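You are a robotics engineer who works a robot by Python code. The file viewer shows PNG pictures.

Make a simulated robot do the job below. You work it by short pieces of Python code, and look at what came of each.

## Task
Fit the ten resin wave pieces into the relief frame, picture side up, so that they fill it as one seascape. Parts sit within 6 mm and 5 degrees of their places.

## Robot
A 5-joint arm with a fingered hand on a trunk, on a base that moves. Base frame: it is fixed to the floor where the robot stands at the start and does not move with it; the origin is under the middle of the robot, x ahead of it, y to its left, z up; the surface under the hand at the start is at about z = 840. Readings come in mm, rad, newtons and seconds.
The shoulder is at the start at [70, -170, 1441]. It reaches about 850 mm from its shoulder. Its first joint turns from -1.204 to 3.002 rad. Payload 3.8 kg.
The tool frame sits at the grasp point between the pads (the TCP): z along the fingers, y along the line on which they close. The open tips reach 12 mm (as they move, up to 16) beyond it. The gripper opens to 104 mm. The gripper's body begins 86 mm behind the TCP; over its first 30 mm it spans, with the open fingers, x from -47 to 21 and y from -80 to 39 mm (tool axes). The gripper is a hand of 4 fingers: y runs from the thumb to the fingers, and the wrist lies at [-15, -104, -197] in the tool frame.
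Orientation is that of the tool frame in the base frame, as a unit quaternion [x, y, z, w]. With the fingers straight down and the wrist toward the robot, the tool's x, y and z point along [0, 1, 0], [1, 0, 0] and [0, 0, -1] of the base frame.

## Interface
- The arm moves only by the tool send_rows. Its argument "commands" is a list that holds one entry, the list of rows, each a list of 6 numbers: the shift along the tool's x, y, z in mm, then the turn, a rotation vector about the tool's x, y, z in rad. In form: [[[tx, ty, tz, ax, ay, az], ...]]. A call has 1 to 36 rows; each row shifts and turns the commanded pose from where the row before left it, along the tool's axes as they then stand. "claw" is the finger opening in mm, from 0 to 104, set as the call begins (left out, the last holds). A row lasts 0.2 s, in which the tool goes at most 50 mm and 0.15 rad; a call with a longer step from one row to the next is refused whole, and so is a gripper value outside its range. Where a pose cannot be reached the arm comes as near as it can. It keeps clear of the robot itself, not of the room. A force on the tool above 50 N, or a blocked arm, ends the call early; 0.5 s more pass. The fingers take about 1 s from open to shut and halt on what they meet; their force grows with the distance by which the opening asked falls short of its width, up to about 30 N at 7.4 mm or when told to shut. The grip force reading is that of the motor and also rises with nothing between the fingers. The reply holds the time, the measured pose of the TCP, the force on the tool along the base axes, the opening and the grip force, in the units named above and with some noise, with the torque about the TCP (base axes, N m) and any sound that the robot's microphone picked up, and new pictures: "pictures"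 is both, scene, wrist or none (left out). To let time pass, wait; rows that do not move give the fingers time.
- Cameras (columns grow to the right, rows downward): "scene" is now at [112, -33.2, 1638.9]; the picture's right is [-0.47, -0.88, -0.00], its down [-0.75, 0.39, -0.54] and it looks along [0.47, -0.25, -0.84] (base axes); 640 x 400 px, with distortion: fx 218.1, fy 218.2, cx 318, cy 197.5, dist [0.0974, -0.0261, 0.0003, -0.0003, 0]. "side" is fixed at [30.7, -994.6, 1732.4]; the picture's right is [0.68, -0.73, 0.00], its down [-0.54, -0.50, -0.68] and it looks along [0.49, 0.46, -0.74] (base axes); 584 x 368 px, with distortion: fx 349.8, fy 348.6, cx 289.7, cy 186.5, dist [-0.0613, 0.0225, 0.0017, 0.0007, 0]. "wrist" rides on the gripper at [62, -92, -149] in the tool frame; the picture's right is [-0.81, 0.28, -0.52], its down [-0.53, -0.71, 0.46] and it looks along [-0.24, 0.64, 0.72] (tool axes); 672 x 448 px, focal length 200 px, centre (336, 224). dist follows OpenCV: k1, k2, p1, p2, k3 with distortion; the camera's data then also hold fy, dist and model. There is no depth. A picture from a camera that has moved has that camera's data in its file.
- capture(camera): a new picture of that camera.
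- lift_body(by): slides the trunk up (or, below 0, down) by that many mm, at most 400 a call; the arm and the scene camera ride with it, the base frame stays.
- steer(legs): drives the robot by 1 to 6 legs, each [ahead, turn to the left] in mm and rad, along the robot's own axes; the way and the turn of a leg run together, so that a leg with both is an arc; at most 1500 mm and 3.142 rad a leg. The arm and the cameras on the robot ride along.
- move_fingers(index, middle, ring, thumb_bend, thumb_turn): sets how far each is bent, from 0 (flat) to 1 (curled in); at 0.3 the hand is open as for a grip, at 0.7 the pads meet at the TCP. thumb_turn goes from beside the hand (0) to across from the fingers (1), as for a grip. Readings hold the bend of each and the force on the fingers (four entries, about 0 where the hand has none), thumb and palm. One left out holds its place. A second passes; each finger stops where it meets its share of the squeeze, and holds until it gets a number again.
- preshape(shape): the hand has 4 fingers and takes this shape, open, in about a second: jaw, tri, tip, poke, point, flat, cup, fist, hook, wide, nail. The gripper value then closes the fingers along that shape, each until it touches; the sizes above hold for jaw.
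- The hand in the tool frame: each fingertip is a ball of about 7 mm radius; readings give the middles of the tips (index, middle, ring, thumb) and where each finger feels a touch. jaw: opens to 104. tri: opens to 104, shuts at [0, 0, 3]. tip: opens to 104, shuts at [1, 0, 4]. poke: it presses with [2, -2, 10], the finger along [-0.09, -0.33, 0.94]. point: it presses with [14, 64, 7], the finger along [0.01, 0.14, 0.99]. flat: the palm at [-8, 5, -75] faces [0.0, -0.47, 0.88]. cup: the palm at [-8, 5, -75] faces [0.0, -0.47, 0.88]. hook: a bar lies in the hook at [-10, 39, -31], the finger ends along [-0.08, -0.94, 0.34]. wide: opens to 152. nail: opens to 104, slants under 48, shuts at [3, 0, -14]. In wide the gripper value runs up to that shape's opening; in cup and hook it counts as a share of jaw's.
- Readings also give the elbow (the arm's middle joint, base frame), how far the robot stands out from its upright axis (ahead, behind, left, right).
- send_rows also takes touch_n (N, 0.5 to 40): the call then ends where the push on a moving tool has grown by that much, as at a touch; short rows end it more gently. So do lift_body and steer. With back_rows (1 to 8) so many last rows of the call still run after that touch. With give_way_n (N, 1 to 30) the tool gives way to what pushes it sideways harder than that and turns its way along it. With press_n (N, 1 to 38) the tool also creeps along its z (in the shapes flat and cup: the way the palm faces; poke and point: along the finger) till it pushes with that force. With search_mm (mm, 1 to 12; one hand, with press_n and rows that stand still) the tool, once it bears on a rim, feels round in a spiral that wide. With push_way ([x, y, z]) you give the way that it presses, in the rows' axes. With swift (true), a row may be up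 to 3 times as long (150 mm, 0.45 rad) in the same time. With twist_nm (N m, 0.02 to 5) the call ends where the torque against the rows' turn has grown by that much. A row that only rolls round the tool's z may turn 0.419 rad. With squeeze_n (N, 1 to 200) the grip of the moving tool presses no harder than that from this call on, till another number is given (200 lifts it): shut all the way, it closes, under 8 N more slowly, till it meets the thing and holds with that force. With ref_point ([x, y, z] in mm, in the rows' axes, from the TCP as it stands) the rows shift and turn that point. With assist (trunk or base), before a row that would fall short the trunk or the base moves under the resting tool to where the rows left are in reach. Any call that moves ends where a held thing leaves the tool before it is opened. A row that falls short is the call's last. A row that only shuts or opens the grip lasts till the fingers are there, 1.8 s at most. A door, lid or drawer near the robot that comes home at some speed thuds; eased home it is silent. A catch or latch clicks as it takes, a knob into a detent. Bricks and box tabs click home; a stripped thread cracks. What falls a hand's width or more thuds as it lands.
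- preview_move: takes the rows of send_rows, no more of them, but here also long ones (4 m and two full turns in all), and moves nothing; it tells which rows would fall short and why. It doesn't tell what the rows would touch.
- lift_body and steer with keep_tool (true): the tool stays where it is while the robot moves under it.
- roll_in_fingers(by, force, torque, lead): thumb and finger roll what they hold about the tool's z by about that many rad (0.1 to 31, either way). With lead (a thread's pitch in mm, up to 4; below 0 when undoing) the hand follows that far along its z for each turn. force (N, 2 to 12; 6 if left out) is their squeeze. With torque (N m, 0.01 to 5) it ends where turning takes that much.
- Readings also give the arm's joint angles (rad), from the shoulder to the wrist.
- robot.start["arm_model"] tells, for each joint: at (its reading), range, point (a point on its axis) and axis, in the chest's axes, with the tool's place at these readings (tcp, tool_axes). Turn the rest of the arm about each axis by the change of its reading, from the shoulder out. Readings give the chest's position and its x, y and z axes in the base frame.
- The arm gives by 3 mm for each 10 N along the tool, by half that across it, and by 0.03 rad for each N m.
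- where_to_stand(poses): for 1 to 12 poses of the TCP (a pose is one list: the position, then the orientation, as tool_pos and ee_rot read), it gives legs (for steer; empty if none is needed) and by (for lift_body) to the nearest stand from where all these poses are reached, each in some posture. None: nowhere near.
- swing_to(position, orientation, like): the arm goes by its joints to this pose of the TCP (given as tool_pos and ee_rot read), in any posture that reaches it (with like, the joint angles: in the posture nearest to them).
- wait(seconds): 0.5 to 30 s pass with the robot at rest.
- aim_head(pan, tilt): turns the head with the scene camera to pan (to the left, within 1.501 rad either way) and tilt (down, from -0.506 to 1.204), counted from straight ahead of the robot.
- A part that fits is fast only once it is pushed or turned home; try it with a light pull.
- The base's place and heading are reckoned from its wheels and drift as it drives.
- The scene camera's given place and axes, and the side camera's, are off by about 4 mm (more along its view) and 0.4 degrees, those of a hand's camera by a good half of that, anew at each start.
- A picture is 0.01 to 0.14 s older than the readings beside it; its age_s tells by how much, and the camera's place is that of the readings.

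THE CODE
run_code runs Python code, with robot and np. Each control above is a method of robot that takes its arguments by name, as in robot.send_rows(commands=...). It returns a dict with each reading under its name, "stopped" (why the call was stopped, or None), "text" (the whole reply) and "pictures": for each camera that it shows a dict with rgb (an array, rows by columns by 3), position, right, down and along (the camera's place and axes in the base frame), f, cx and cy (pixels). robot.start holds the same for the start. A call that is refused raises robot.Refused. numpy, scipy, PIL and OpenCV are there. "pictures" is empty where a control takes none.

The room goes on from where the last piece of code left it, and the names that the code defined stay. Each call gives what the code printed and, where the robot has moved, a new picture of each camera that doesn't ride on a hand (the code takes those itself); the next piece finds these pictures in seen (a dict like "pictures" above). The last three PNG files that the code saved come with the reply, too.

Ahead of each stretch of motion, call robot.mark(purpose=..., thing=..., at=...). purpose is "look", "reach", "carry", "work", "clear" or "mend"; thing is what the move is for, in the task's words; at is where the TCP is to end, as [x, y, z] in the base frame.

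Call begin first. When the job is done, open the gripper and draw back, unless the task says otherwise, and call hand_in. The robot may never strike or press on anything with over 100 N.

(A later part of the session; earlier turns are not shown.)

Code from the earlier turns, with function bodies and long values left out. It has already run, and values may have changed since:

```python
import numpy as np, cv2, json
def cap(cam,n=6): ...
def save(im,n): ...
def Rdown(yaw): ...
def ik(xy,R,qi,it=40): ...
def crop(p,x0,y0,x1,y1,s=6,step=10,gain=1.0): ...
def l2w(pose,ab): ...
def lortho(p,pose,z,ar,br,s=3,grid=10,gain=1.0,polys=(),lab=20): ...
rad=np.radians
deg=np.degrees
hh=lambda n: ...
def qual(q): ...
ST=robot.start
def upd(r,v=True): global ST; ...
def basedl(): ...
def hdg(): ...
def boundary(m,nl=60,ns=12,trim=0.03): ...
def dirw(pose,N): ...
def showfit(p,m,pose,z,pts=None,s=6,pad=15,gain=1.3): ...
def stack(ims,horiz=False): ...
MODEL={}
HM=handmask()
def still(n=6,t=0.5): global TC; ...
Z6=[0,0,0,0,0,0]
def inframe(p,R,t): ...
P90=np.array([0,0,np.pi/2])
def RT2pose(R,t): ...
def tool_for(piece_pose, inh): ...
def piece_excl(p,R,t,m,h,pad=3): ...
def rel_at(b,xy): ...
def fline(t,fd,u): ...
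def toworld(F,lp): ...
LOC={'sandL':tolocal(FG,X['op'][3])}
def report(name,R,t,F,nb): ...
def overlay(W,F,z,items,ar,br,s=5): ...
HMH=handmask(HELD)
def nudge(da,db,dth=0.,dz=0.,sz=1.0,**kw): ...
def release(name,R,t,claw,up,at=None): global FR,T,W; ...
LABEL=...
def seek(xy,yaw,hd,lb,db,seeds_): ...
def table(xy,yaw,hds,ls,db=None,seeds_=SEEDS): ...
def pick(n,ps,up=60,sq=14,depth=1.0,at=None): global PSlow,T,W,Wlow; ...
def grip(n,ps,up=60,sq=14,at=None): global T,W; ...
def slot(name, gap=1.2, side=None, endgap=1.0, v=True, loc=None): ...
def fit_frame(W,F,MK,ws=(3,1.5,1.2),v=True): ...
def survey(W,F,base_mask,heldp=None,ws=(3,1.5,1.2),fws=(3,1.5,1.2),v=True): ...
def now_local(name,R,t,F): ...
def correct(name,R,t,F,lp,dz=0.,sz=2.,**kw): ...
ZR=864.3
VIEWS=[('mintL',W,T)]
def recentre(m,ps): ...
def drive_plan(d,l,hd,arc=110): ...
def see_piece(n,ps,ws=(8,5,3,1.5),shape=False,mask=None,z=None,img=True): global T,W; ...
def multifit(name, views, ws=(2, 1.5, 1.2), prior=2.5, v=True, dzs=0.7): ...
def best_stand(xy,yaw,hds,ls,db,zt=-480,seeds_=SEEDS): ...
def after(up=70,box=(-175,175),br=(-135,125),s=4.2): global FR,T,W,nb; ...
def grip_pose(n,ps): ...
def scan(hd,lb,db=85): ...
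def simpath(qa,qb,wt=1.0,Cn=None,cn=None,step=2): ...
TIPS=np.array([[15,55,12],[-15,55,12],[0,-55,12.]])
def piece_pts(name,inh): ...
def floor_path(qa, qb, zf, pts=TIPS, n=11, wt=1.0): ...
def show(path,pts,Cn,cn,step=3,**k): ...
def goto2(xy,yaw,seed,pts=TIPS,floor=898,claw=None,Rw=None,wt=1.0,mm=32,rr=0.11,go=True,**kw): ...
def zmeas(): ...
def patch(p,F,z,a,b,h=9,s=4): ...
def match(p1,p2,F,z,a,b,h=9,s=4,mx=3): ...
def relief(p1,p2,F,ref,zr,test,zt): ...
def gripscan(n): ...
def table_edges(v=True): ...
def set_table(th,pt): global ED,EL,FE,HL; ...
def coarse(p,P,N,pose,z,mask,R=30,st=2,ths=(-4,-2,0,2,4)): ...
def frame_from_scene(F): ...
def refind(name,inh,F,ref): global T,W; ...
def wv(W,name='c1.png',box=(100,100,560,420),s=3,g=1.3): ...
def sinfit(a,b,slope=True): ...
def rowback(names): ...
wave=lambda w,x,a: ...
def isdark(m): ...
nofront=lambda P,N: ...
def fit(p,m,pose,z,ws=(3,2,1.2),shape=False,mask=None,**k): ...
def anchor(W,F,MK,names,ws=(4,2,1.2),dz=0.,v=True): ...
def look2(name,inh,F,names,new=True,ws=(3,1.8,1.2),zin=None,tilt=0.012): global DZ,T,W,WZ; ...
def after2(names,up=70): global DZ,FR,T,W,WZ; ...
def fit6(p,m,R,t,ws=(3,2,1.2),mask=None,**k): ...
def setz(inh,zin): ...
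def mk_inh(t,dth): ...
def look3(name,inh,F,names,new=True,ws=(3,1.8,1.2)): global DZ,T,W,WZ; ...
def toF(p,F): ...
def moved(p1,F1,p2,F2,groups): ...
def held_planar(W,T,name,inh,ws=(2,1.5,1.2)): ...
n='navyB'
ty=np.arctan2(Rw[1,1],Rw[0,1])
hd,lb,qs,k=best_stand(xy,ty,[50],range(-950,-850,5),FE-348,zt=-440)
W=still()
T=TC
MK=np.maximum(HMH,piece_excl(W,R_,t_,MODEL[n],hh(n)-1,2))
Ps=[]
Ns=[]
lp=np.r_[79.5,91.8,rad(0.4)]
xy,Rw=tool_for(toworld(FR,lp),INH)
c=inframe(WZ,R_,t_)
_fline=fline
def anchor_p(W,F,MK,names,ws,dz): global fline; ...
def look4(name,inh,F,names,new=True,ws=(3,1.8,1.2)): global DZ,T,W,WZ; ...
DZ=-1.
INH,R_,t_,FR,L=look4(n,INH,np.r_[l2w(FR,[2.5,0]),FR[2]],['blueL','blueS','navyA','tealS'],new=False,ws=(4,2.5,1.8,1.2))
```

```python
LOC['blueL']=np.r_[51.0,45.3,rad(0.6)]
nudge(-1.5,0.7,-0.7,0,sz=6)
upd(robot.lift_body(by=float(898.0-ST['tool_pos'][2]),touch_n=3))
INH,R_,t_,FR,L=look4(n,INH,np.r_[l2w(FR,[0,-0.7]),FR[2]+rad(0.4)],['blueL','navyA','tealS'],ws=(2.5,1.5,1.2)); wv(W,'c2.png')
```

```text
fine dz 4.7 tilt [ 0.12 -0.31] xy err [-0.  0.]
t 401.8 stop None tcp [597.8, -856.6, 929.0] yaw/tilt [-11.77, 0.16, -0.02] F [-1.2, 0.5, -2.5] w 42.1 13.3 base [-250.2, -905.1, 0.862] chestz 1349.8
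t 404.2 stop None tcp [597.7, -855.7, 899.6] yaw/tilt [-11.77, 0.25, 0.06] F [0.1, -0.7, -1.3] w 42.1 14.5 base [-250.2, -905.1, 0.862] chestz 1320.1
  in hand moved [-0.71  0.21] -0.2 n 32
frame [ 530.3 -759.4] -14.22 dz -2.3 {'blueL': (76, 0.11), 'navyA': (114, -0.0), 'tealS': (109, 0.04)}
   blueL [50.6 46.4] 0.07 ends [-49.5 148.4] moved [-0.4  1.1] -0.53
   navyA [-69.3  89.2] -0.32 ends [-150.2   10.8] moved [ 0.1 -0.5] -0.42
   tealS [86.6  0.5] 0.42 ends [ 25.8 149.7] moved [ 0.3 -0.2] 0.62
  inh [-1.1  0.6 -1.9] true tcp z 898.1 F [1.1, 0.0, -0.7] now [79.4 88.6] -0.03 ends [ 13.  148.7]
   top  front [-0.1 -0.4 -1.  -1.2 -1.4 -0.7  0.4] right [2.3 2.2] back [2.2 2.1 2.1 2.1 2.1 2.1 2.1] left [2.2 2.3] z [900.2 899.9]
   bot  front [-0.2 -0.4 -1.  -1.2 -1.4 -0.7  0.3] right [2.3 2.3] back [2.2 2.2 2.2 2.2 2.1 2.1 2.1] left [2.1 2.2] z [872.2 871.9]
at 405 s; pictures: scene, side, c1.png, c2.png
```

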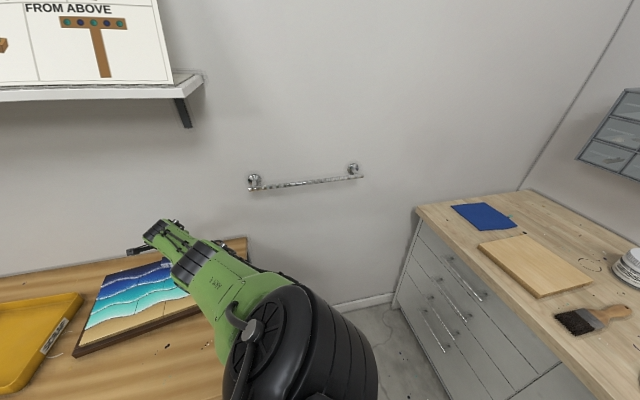

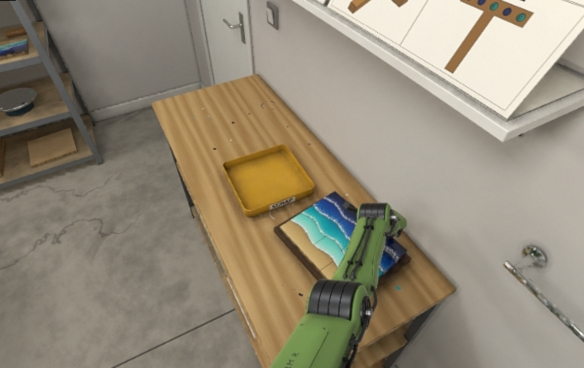

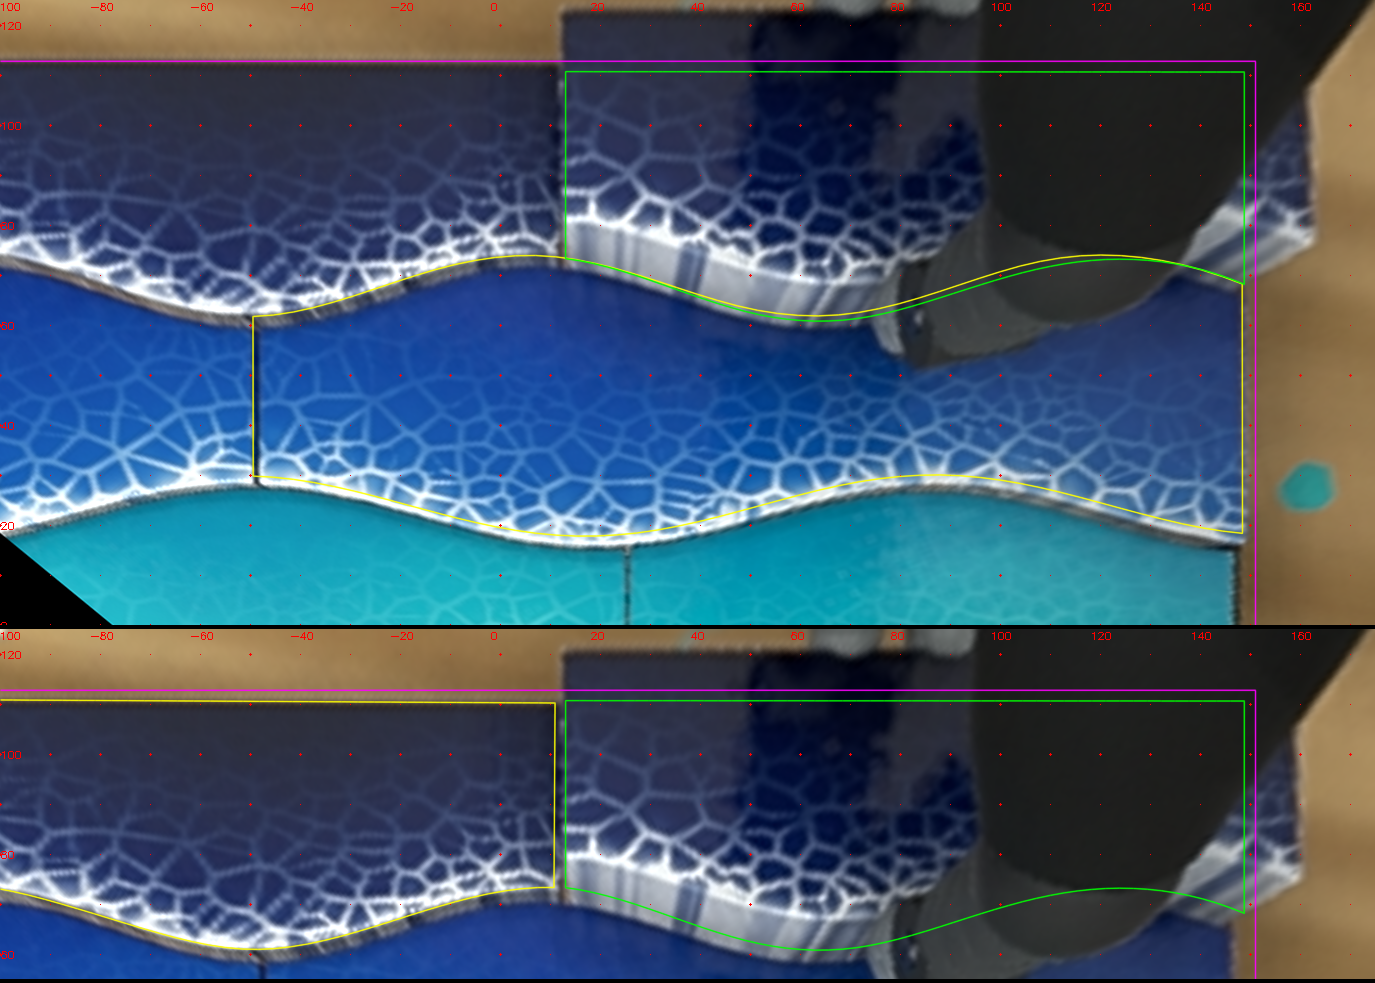

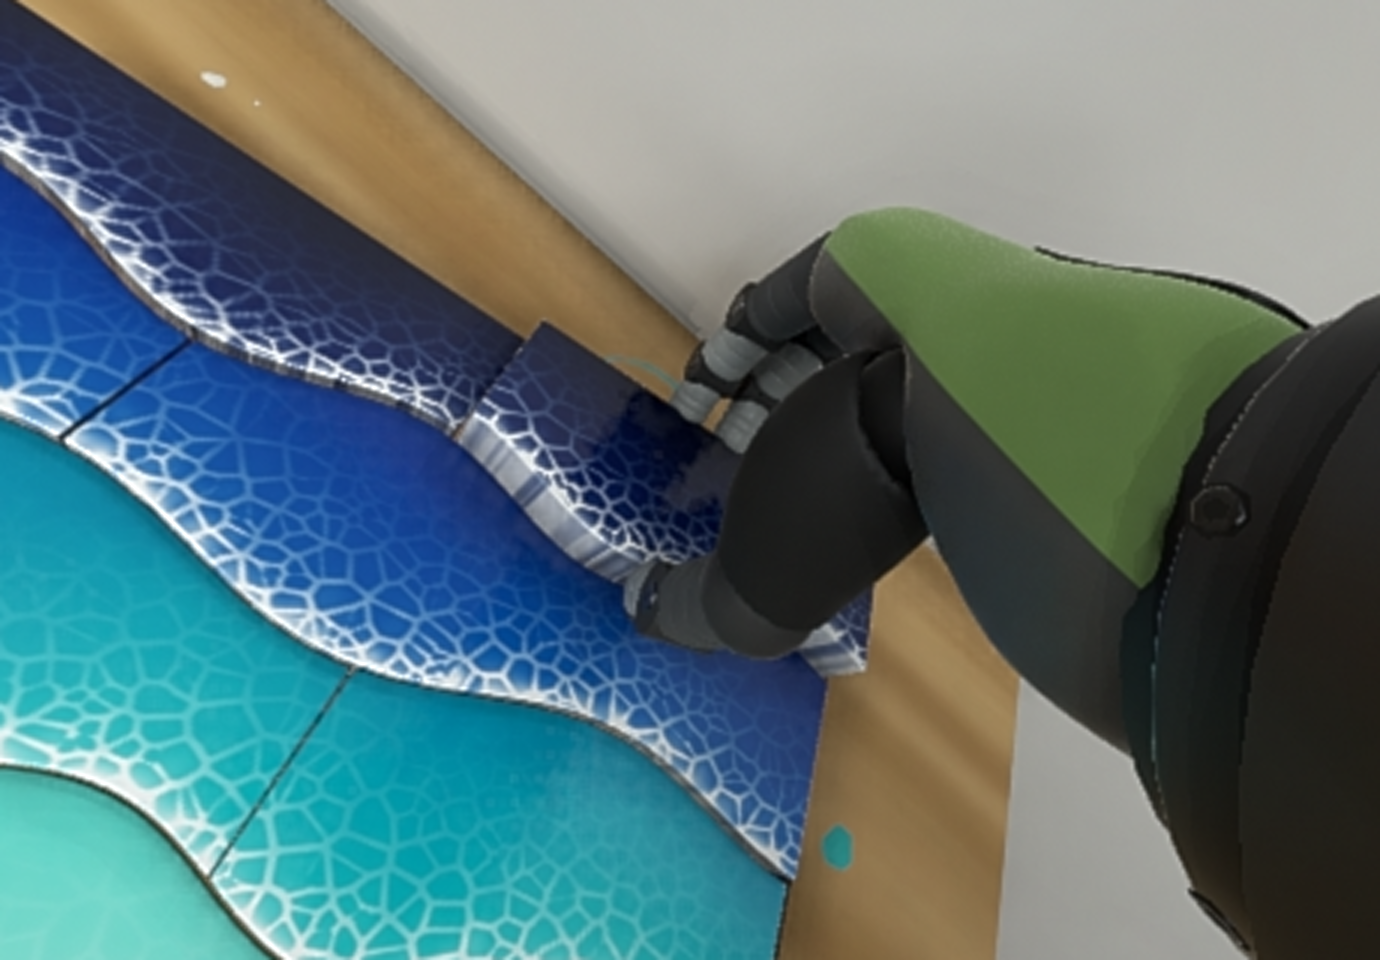

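```python
nudge(-0.8,-1.0,-0.1,-1.2,sz=0.4,touch_n=4)
INH,R_,t_,F_,L=look4(n,INH,FR,['blueL','navyA','tealS'],ws=(1.5,1.2))
cur=now_local(n,R_,t_,F_); bA=L['navyA'][1]+21.5+80*L['navyA'][2]; print('back edges',bA,cur[1]+22.1-66*cur[2],cur[1]+22.1+69*cur[2])
assert cur[1]+22.1+69*abs(cur[2])<bA+1.5 and cur[0]+69.4<149.8
robot.mark(purpose='clear',thing=LABEL[n],at=[float(v) for v in np.array(ST['tool_pos'])+[0,0,65]])
upd(robot.send_rows(commands=[[Z6]],claw=64))
W=still(); T=TC; Wrel=W; wv(W,'c2.png')
```

```text
fine dz -1.2 tilt [ 0.04 -0.1 ] xy err [-0.  0.]
t 405.8 stop None tcp [596.0, -855.8, 897.7] yaw/tilt [-11.93, 0.23, -0.11] F [1.5, -0.5, -0.5] w 42.1 14.0 base [-250.2, -905.1, 0.862] chestz 1320.2
  in hand moved [-0.13  0.19] -0.64 n 32
frame [ 530.9 -759.6] -14.36 dz -0.9 {'blueL': (86, -0.1), 'navyA': (117, 0.11), 'tealS': (105, 0.11)}
   blueL [51.1 44.9] 0.16 ends [-49.  148.8] moved [ 0.1 -0.4] -0.44
   navyA [-69.6  89.8] -0.09 ends [-150.5   10.5] moved [-0.2  0.1] -0.19
   tealS [86.4  1. ] 0.58 ends [ 25.7 149.6] moved [0.1 0.3] 0.78
  inh [-1.   0.8 -1.9] true tcp z 897.1 F [1.2, -1.3, -1.1] now [78.7 88.4] -0.79 ends [ 12.3 148. ]
   top  front [ 1.9  1.1  0.6  0.4 -0.2 -0.2 -0.2] right [3.2 2.6] back [3.2 3.  2.6 2.3 2.  1.7 1.4] left [2.2 1.7] z [899.2 898.7]
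   bot  front [ 1.9  1.   0.5  0.4 -0.1 -0.2 -0.2] right [3.3 2.7] back [3.2 3.  2.6 2.3 2.  1.7 1.4] left [2.1 1.6] z [871.2 870.7]
back edges 111.13914215804017 111.41668158370652 109.56204355806497
t 407.7 stop None tcp [596.1, -855.2, 898.6] yaw/tilt [-11.77, 0.32, -0.03] F [-0.3, 0.1, -0.1] w 63.7 0.0 base [-250.2, -905.1, 0.862] chestz 1318.7
at 408 s; pictures: scene, side, c1.png, c2.png
```

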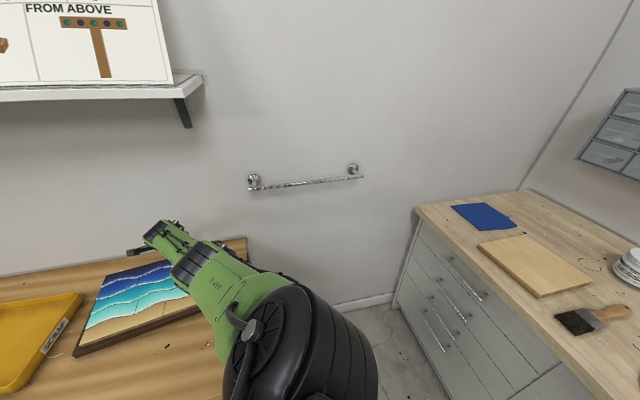

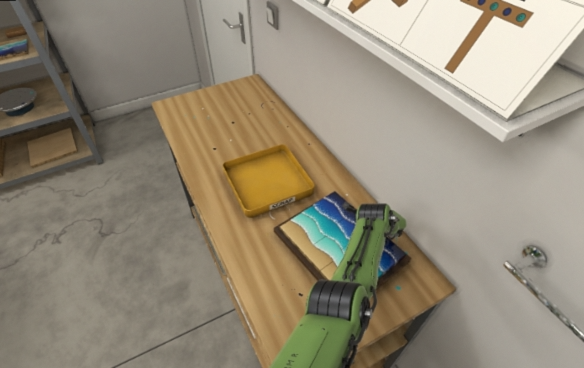

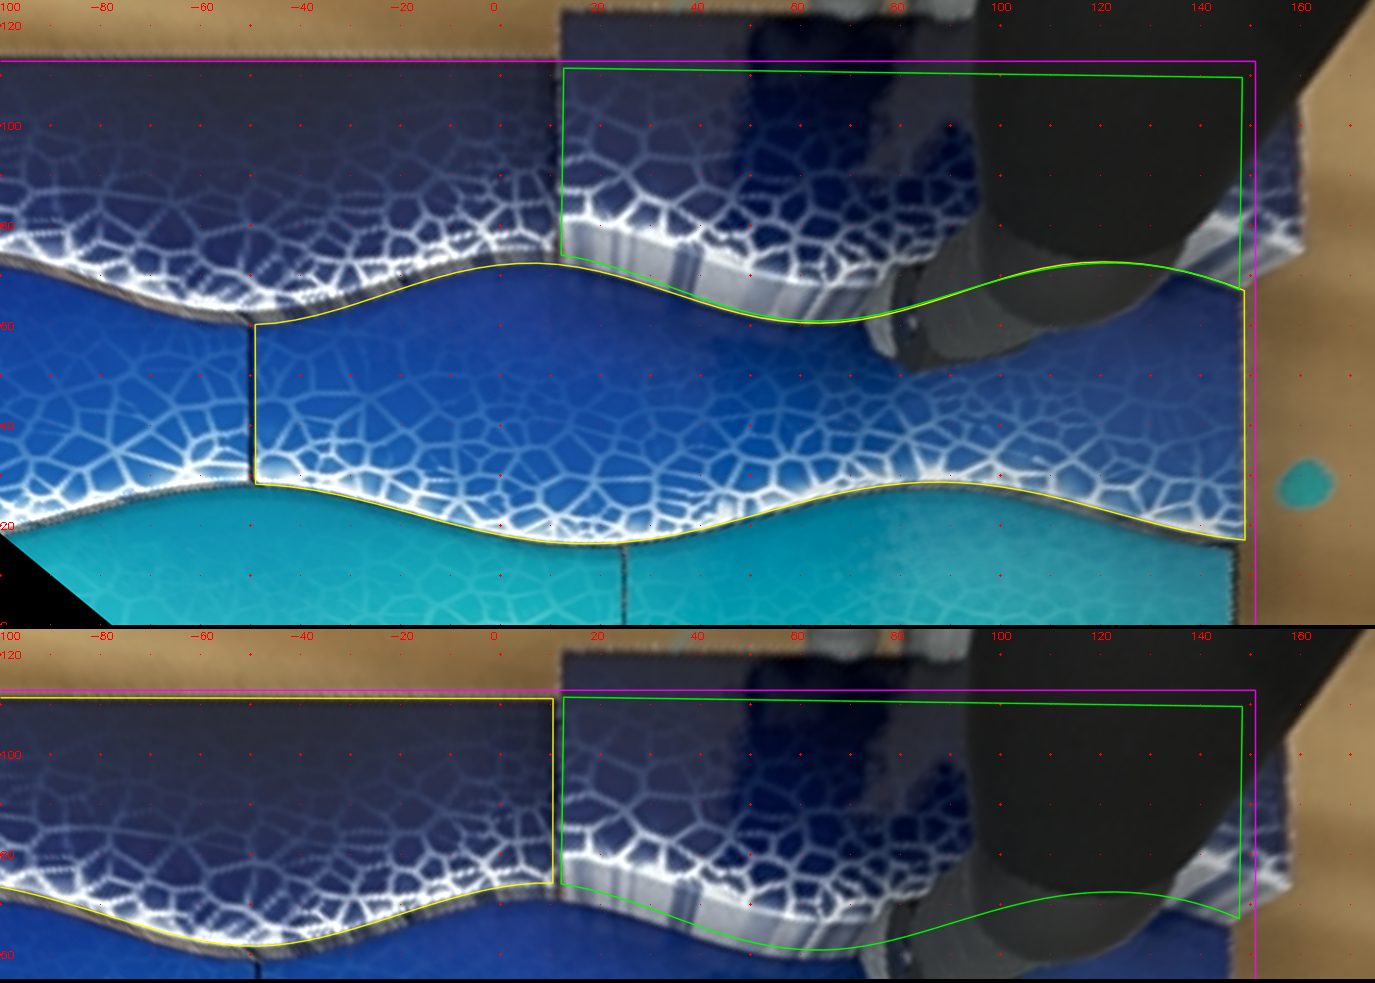

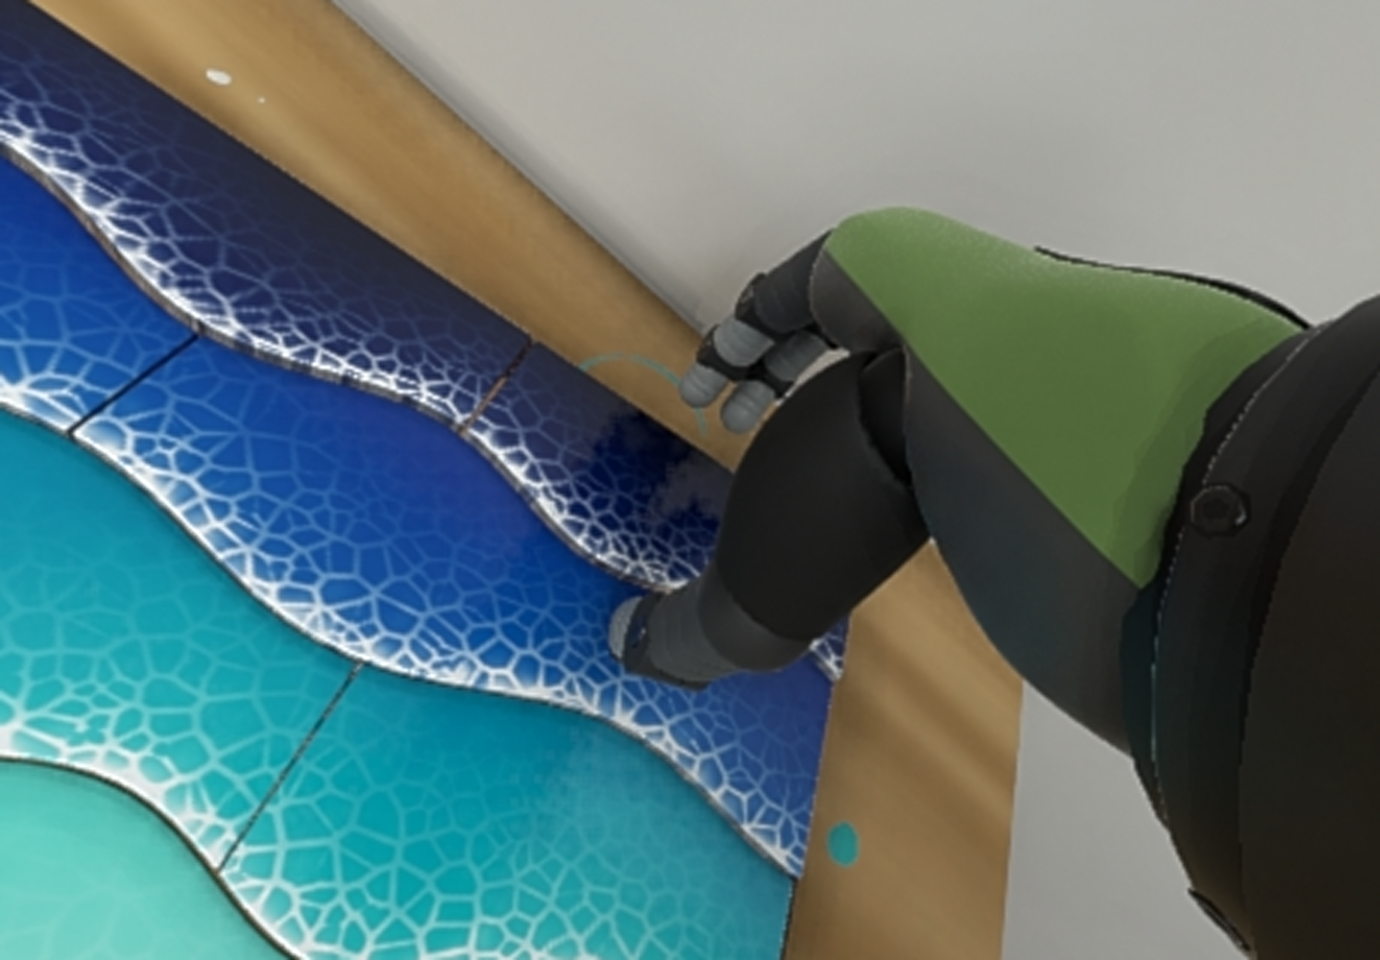

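```python
FR=F_; LOC['navyB']=np.r_[78.7,88.8,0.]
upd(robot.lift_body(by=95)); W=still(); T=TC; VIEWS.append((None,W,T))
FR,DZ,L=anchor_p(W,FR,HM,['tealL','tealS','blueL','blueS','navyA','navyB'],(2,1.5,1.2),DZ); WZ=dict(W,position=W['position']+[0,0,DZ])
relief(Wrel,W,FR,[(-35,40),(-10,33),(20,30),(45,32),(70,40),(90,42),(110,38),(135,32),(0,48),(40,45),(-70,38)],884.1,[(-60,72),(-30,76),(-5,84),(24,82),(24,92),(40,78),(42,88),(58,72),(60,84),(72,75)],887.1)
save(overlay(WZ,FR,887.1,[(k,toworld(FR,L[k])) for k in ('navyA','navyB')],(-175,175),(-100,135),4),'c1.png')
```

```text
t 409.9 stop None tcp [596.0, -854.4, 992.0] yaw/tilt [-11.77, 0.23, -0.11] F [-0.5, 0.0, -0.5] w 63.4 0.0 base [-250.2, -905.1, 0.862] chestz 1411.8
frame [ 532.3 -759.6] -14.66 dz -1.4 {'tealL': (108, -0.11), 'tealS': (132, -0.01), 'blueL': (76, 0.01), 'blueS': (118, -0.13), 'navyA': (119, 0.28), 'navyB': (63, 0.2)}
   tealL [-62.6   0.1] -0.53 ends [-150.4   24.8] moved [-0.5 -0.2] -0.41
   tealS [85.8  0.3] 0.16 ends [ 25.1 148.9] moved [-0.5 -0.4] 0.36
   blueL [51.2 46.1] -0.24 ends [-48.9 149. ] moved [0.2 0.8] -0.84
   blueS [-102.8   43.5] 0.27 ends [-149.6  -50.3] moved [ 0.7 -1.1] 0.27
   navyA [-67.7  89.9] 0.3 ends [-148.6   12.4] moved [1.7 0.2] 0.2
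   navyB [77.7 89.3] -0.36 ends [ 11.3 147.1] moved [-1.   0.5] -0.36
ref n 11 rms 0.054
[-60.  72.] dz -0.2 cross 0.02 sens 0.27 ncc 0.95
[-30.  76.] dz -0.1 cross 0.05 sens 0.23 ncc 0.93
[-5. 84.] dz -0.1 cross 0.04 sens 0.22 ncc 0.88
[24. 82.] dz 0.0 cross -0.07 sens 0.21 ncc 0.94
[24. 92.] dz 0.1 cross -0.2 sens 0.23 ncc 0.78
[40. 78.] dz -0.2 cross -0.09 sens 0.2 ncc 0.89
[58. 72.] dz -0.1 cross 0.06 sens 0.2 ncc 0.94
[60. 84.] dz 0.5 cross 0.17 sens 0.23 ncc 0.8
[72. 75.] dz 0.2 cross -0.07 sens 0.22 ncc 0.84
at 410 s; pictures: scene, side, c1.png
```

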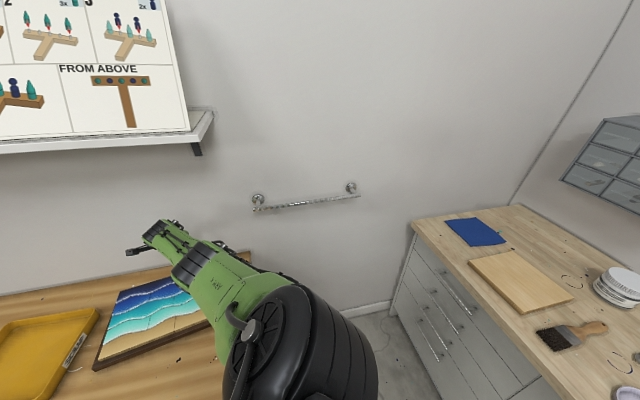

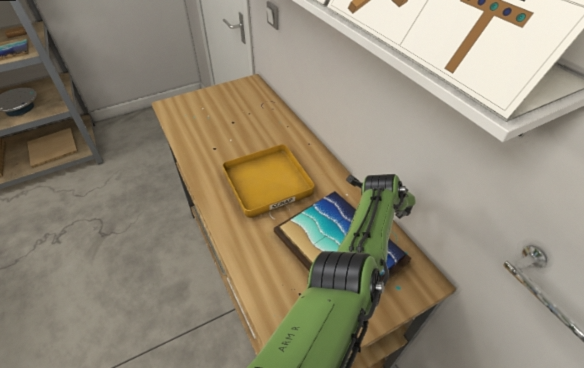

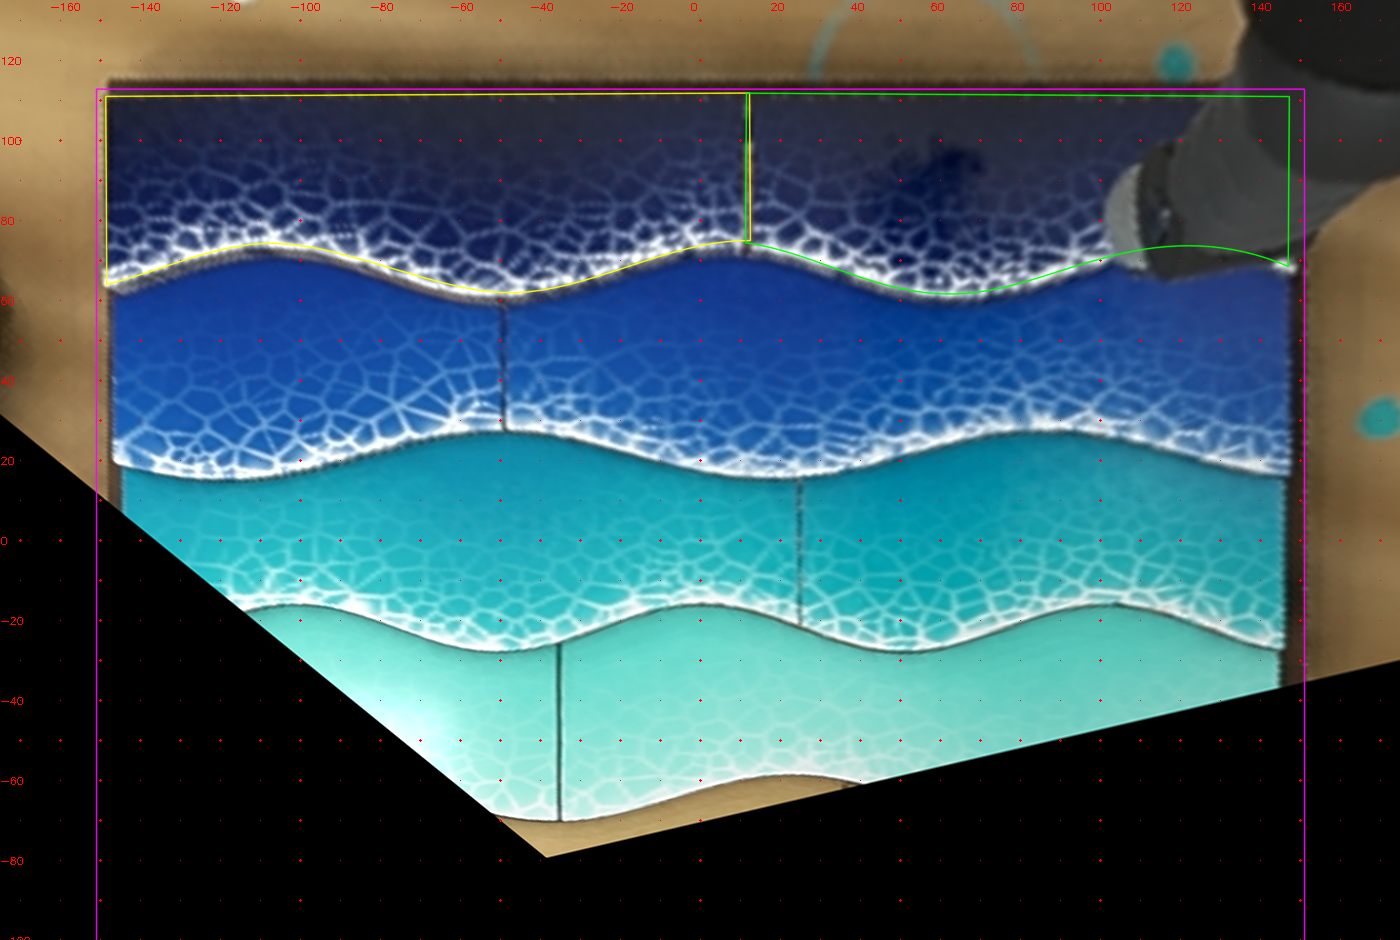

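```python
b=np.array(ST['robot x, y, heading']); b[2]=hdg(); opts=[]
for a_ in (150,170,190,210):
    for b_ in (-170,-150,-130):
        for y_ in (-25,-15,-5):
            xy=l2w(FR,[a_,b_]); r_=ik(rel_at(b,xy),Rdown(rad(y_)-b[2]),[0.04,0.61,1.63,-1.44,1.25],40)
            if r_ is not None:
                k=qual(r_[0])
                if k['el']>150 and k['mg']>0.15 and k['sv']>0.1: opts.append((abs(k['z']+425)+0.5*(b_+170),xy,y_,r_[0],k))
opts.sort(key=lambda o:o[0]); _,xy,y_,q_,k=opts[0]; print(xy,y_,k)
robot.mark(purpose='clear',thing='relief frame',at=[float(xy[0]),float(xy[1]),float(1412+k['z'])])
goto2(xy,rad(y_),q_,TIPS,floor=935,claw=90)
W=still(); T=TC; wv(W,'c2.png',(0,0,672,448),2)
```

```text
[ 324.792 -881.097] -25 {'z': -435, 'sv': np.float64(0.199), 'mg': np.float64(0.29), 'el': 161}
[-0.1   0.64  1.96 -1.72  1.41] {'z': -435, 'sv': np.float64(0.199), 'mg': np.float64(0.29), 'el': 161} rows 16 lowest 955 max tilt 0.3 end z 978
t 414.2 stop None tcp [320.6, -881.5, 976.9] yaw/tilt [-24.91, 0.25, 0.03] F [0.1, -0.4, 1.0] w 90.3 0.1 base [-250.2, -905.1, 0.862] chestz 1411.9
at 415 s; pictures: scene, side, c2.png
```

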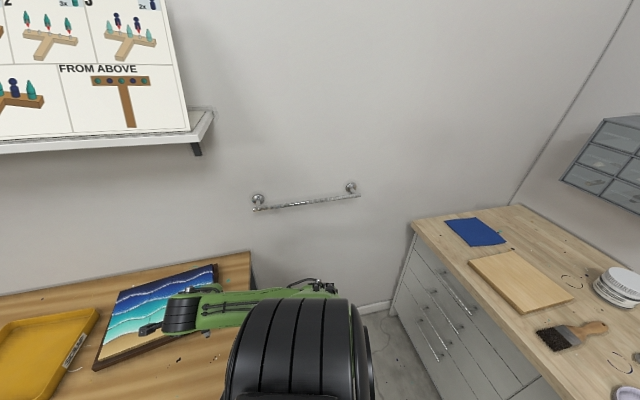

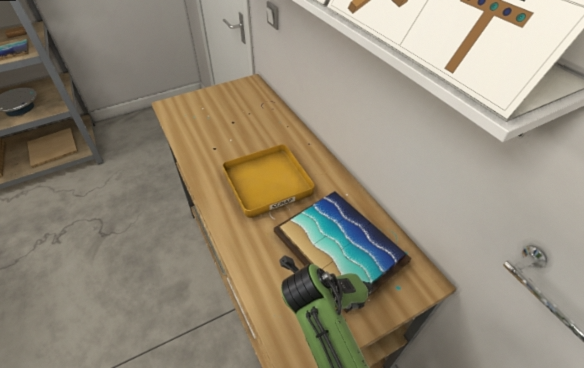

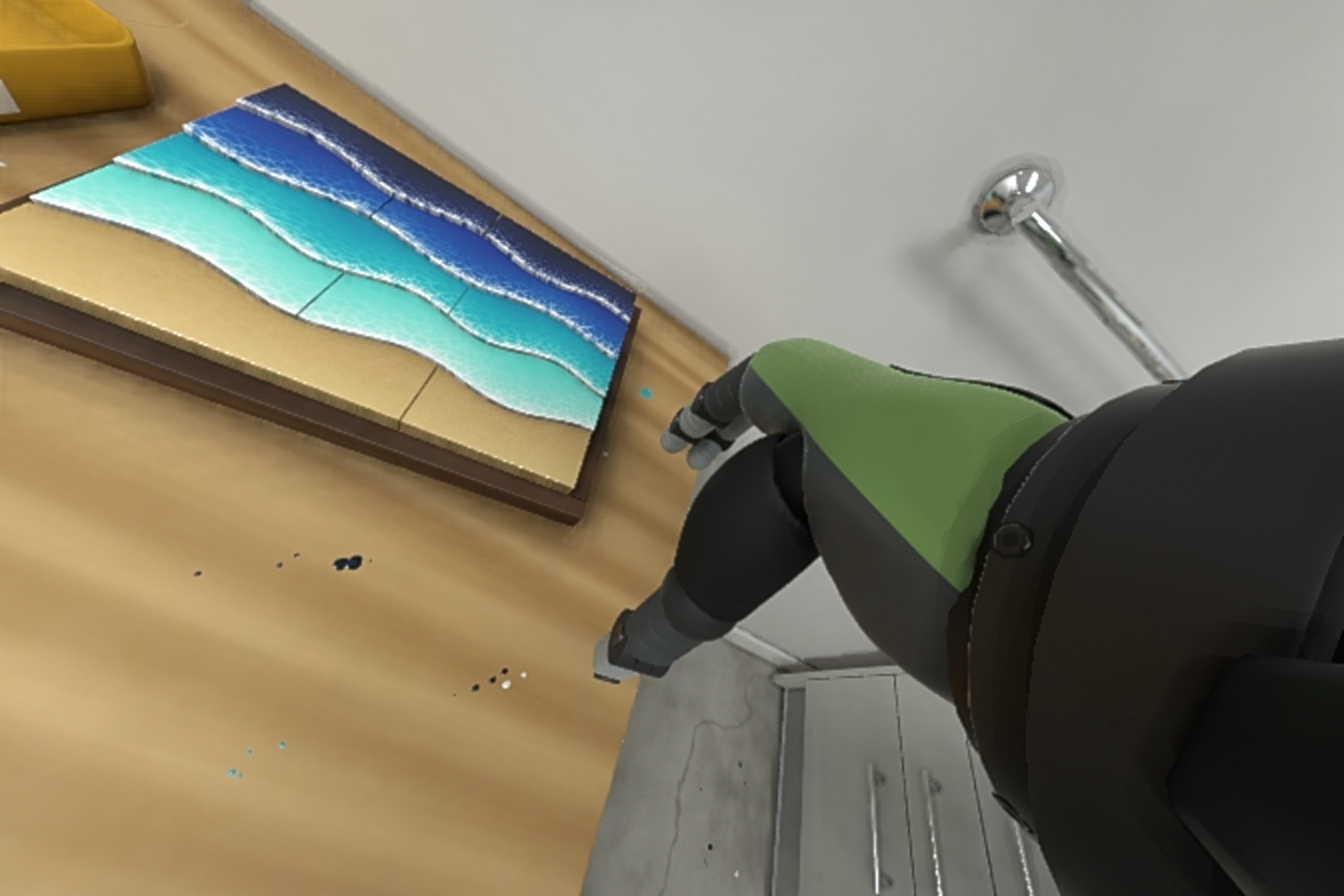

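```python
Ps=[];Ns=[]
for k in ('mintL','mintS'):
    P,N=boundary(MODEL[k],40,8); o=np.r_[LOC[k][:2],np.pi/2+LOC[k][2]]; Ps.append(l2w(o,P)); Ns.append(dirw(o,N))
LOC['mintS']=np.r_[-94,-44.3,0.]; LOC['sandS']=np.r_[93.5,-86.8,0.]; LOC['sandL']=np.r_[-57.3,-89.2,0.]; LOC['mintL']=np.r_[56.6,-44.8,rad(0.6)]
F=coarse(W,np.vstack(Ps),np.vstack(Ns),FR,878,HM,R=12,st=1,ths=(-1,0,1))
F,dz,L=anchor(W,F,HM,list(LOC),(2.5,1.5,1.2),0.); WZ=dict(W,position=W['position']+[0,0,dz])
save(lortho(WZ,F,881,(-185,185),(-150,140),3.5,grid=0,gain=1.3),'c1.png')
s0=robot.start['pictures']['side']['rgb']; s1=cap('side',6)['rgb']
save(stack([crop(s0,200,130,430,320,3,0),crop(s1,200,130,430,320,3,0)],True),'c2.png')
```

```text
coarse 13.6 [-1 -2] 1
frame [ 532.3 -758.5] -14.64 dz 0.7 {'Ro': (69, -0.24), 'sandL': (103, -0.14), 'sandS': (116, -0.07), 'mintL': (132, -0.04), 'mintS': (132, -0.15), 'tealL': (115, -0.02), 'tealS': (107, 0.06), 'blueL': (117, 0.45), 'blueS': (126, 0.17), 'navyA': (125, 0.38), 'navyB': (119, 0.41)}
   sandL [-57.  -89.5] 0.22 ends [-150.2   36.7] moved [ 0.3 -0.3] 0.22
   sandS [ 94.6 -87.1] -0.12 ends [ 38.7 150.5] moved [ 1.1 -0.3] -0.12
   mintL [ 57.7 -44.6] 0.73 ends [-35.7 150.6] moved [1.1 0.2] 0.13
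   mintS [-93.5 -44.7] -0.14 ends [-149.7  -36.7] moved [ 0.5 -0.4] -0.14
   tealL [-61.5  -0.1] -0.16 ends [-149.3   25.9] moved [ 0.5 -0.3] -0.04
   tealS [87.5  0.7] 0.23 ends [ 26.7 150.6] moved [ 1.2 -0. ] 0.43
   blueL [52.5 45.6] 0.48 ends [-47.6 150.2] moved [1.5 0.3] -0.12
   blueS [-103.1   44.1] 0.16 ends [-149.9  -50.6] moved [ 0.4 -0.5] 0.16
   navyA [-69.2  90.3] 0.24 ends [-150.1   10.9] moved [0.2 0.6] 0.14
   navyB [78.9 89.8] -0.15 ends [ 12.5 148.2] moved [0.2 1. ] -0.15
at 415 s; pictures: c1.png, c2.png
```

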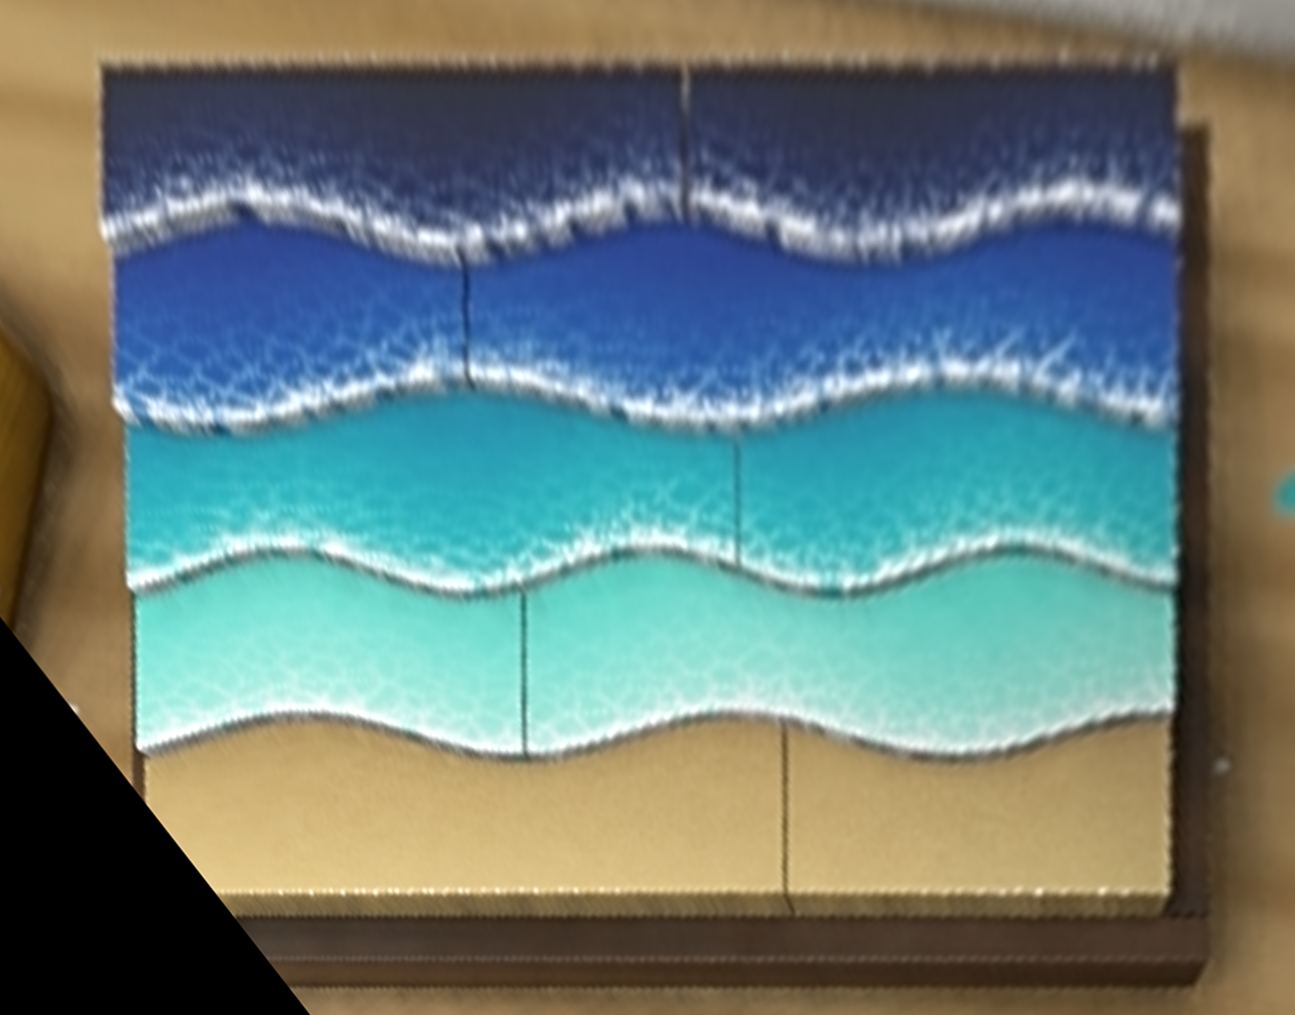

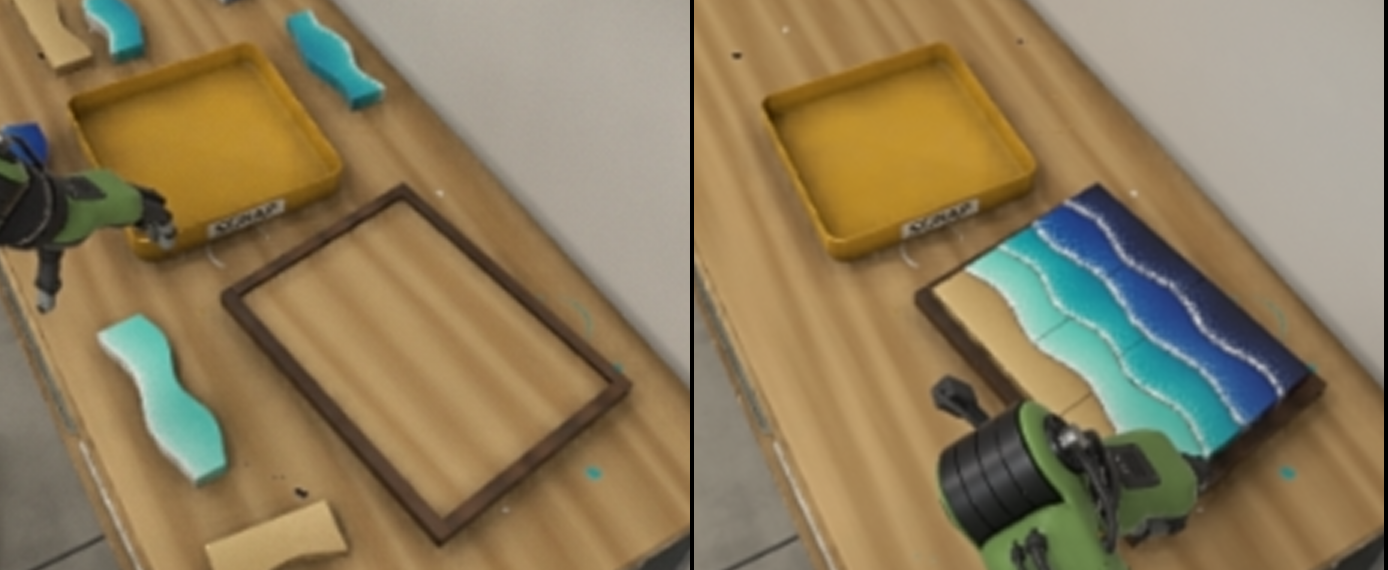

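Request:
hand_in()

```text
Handed in.
```

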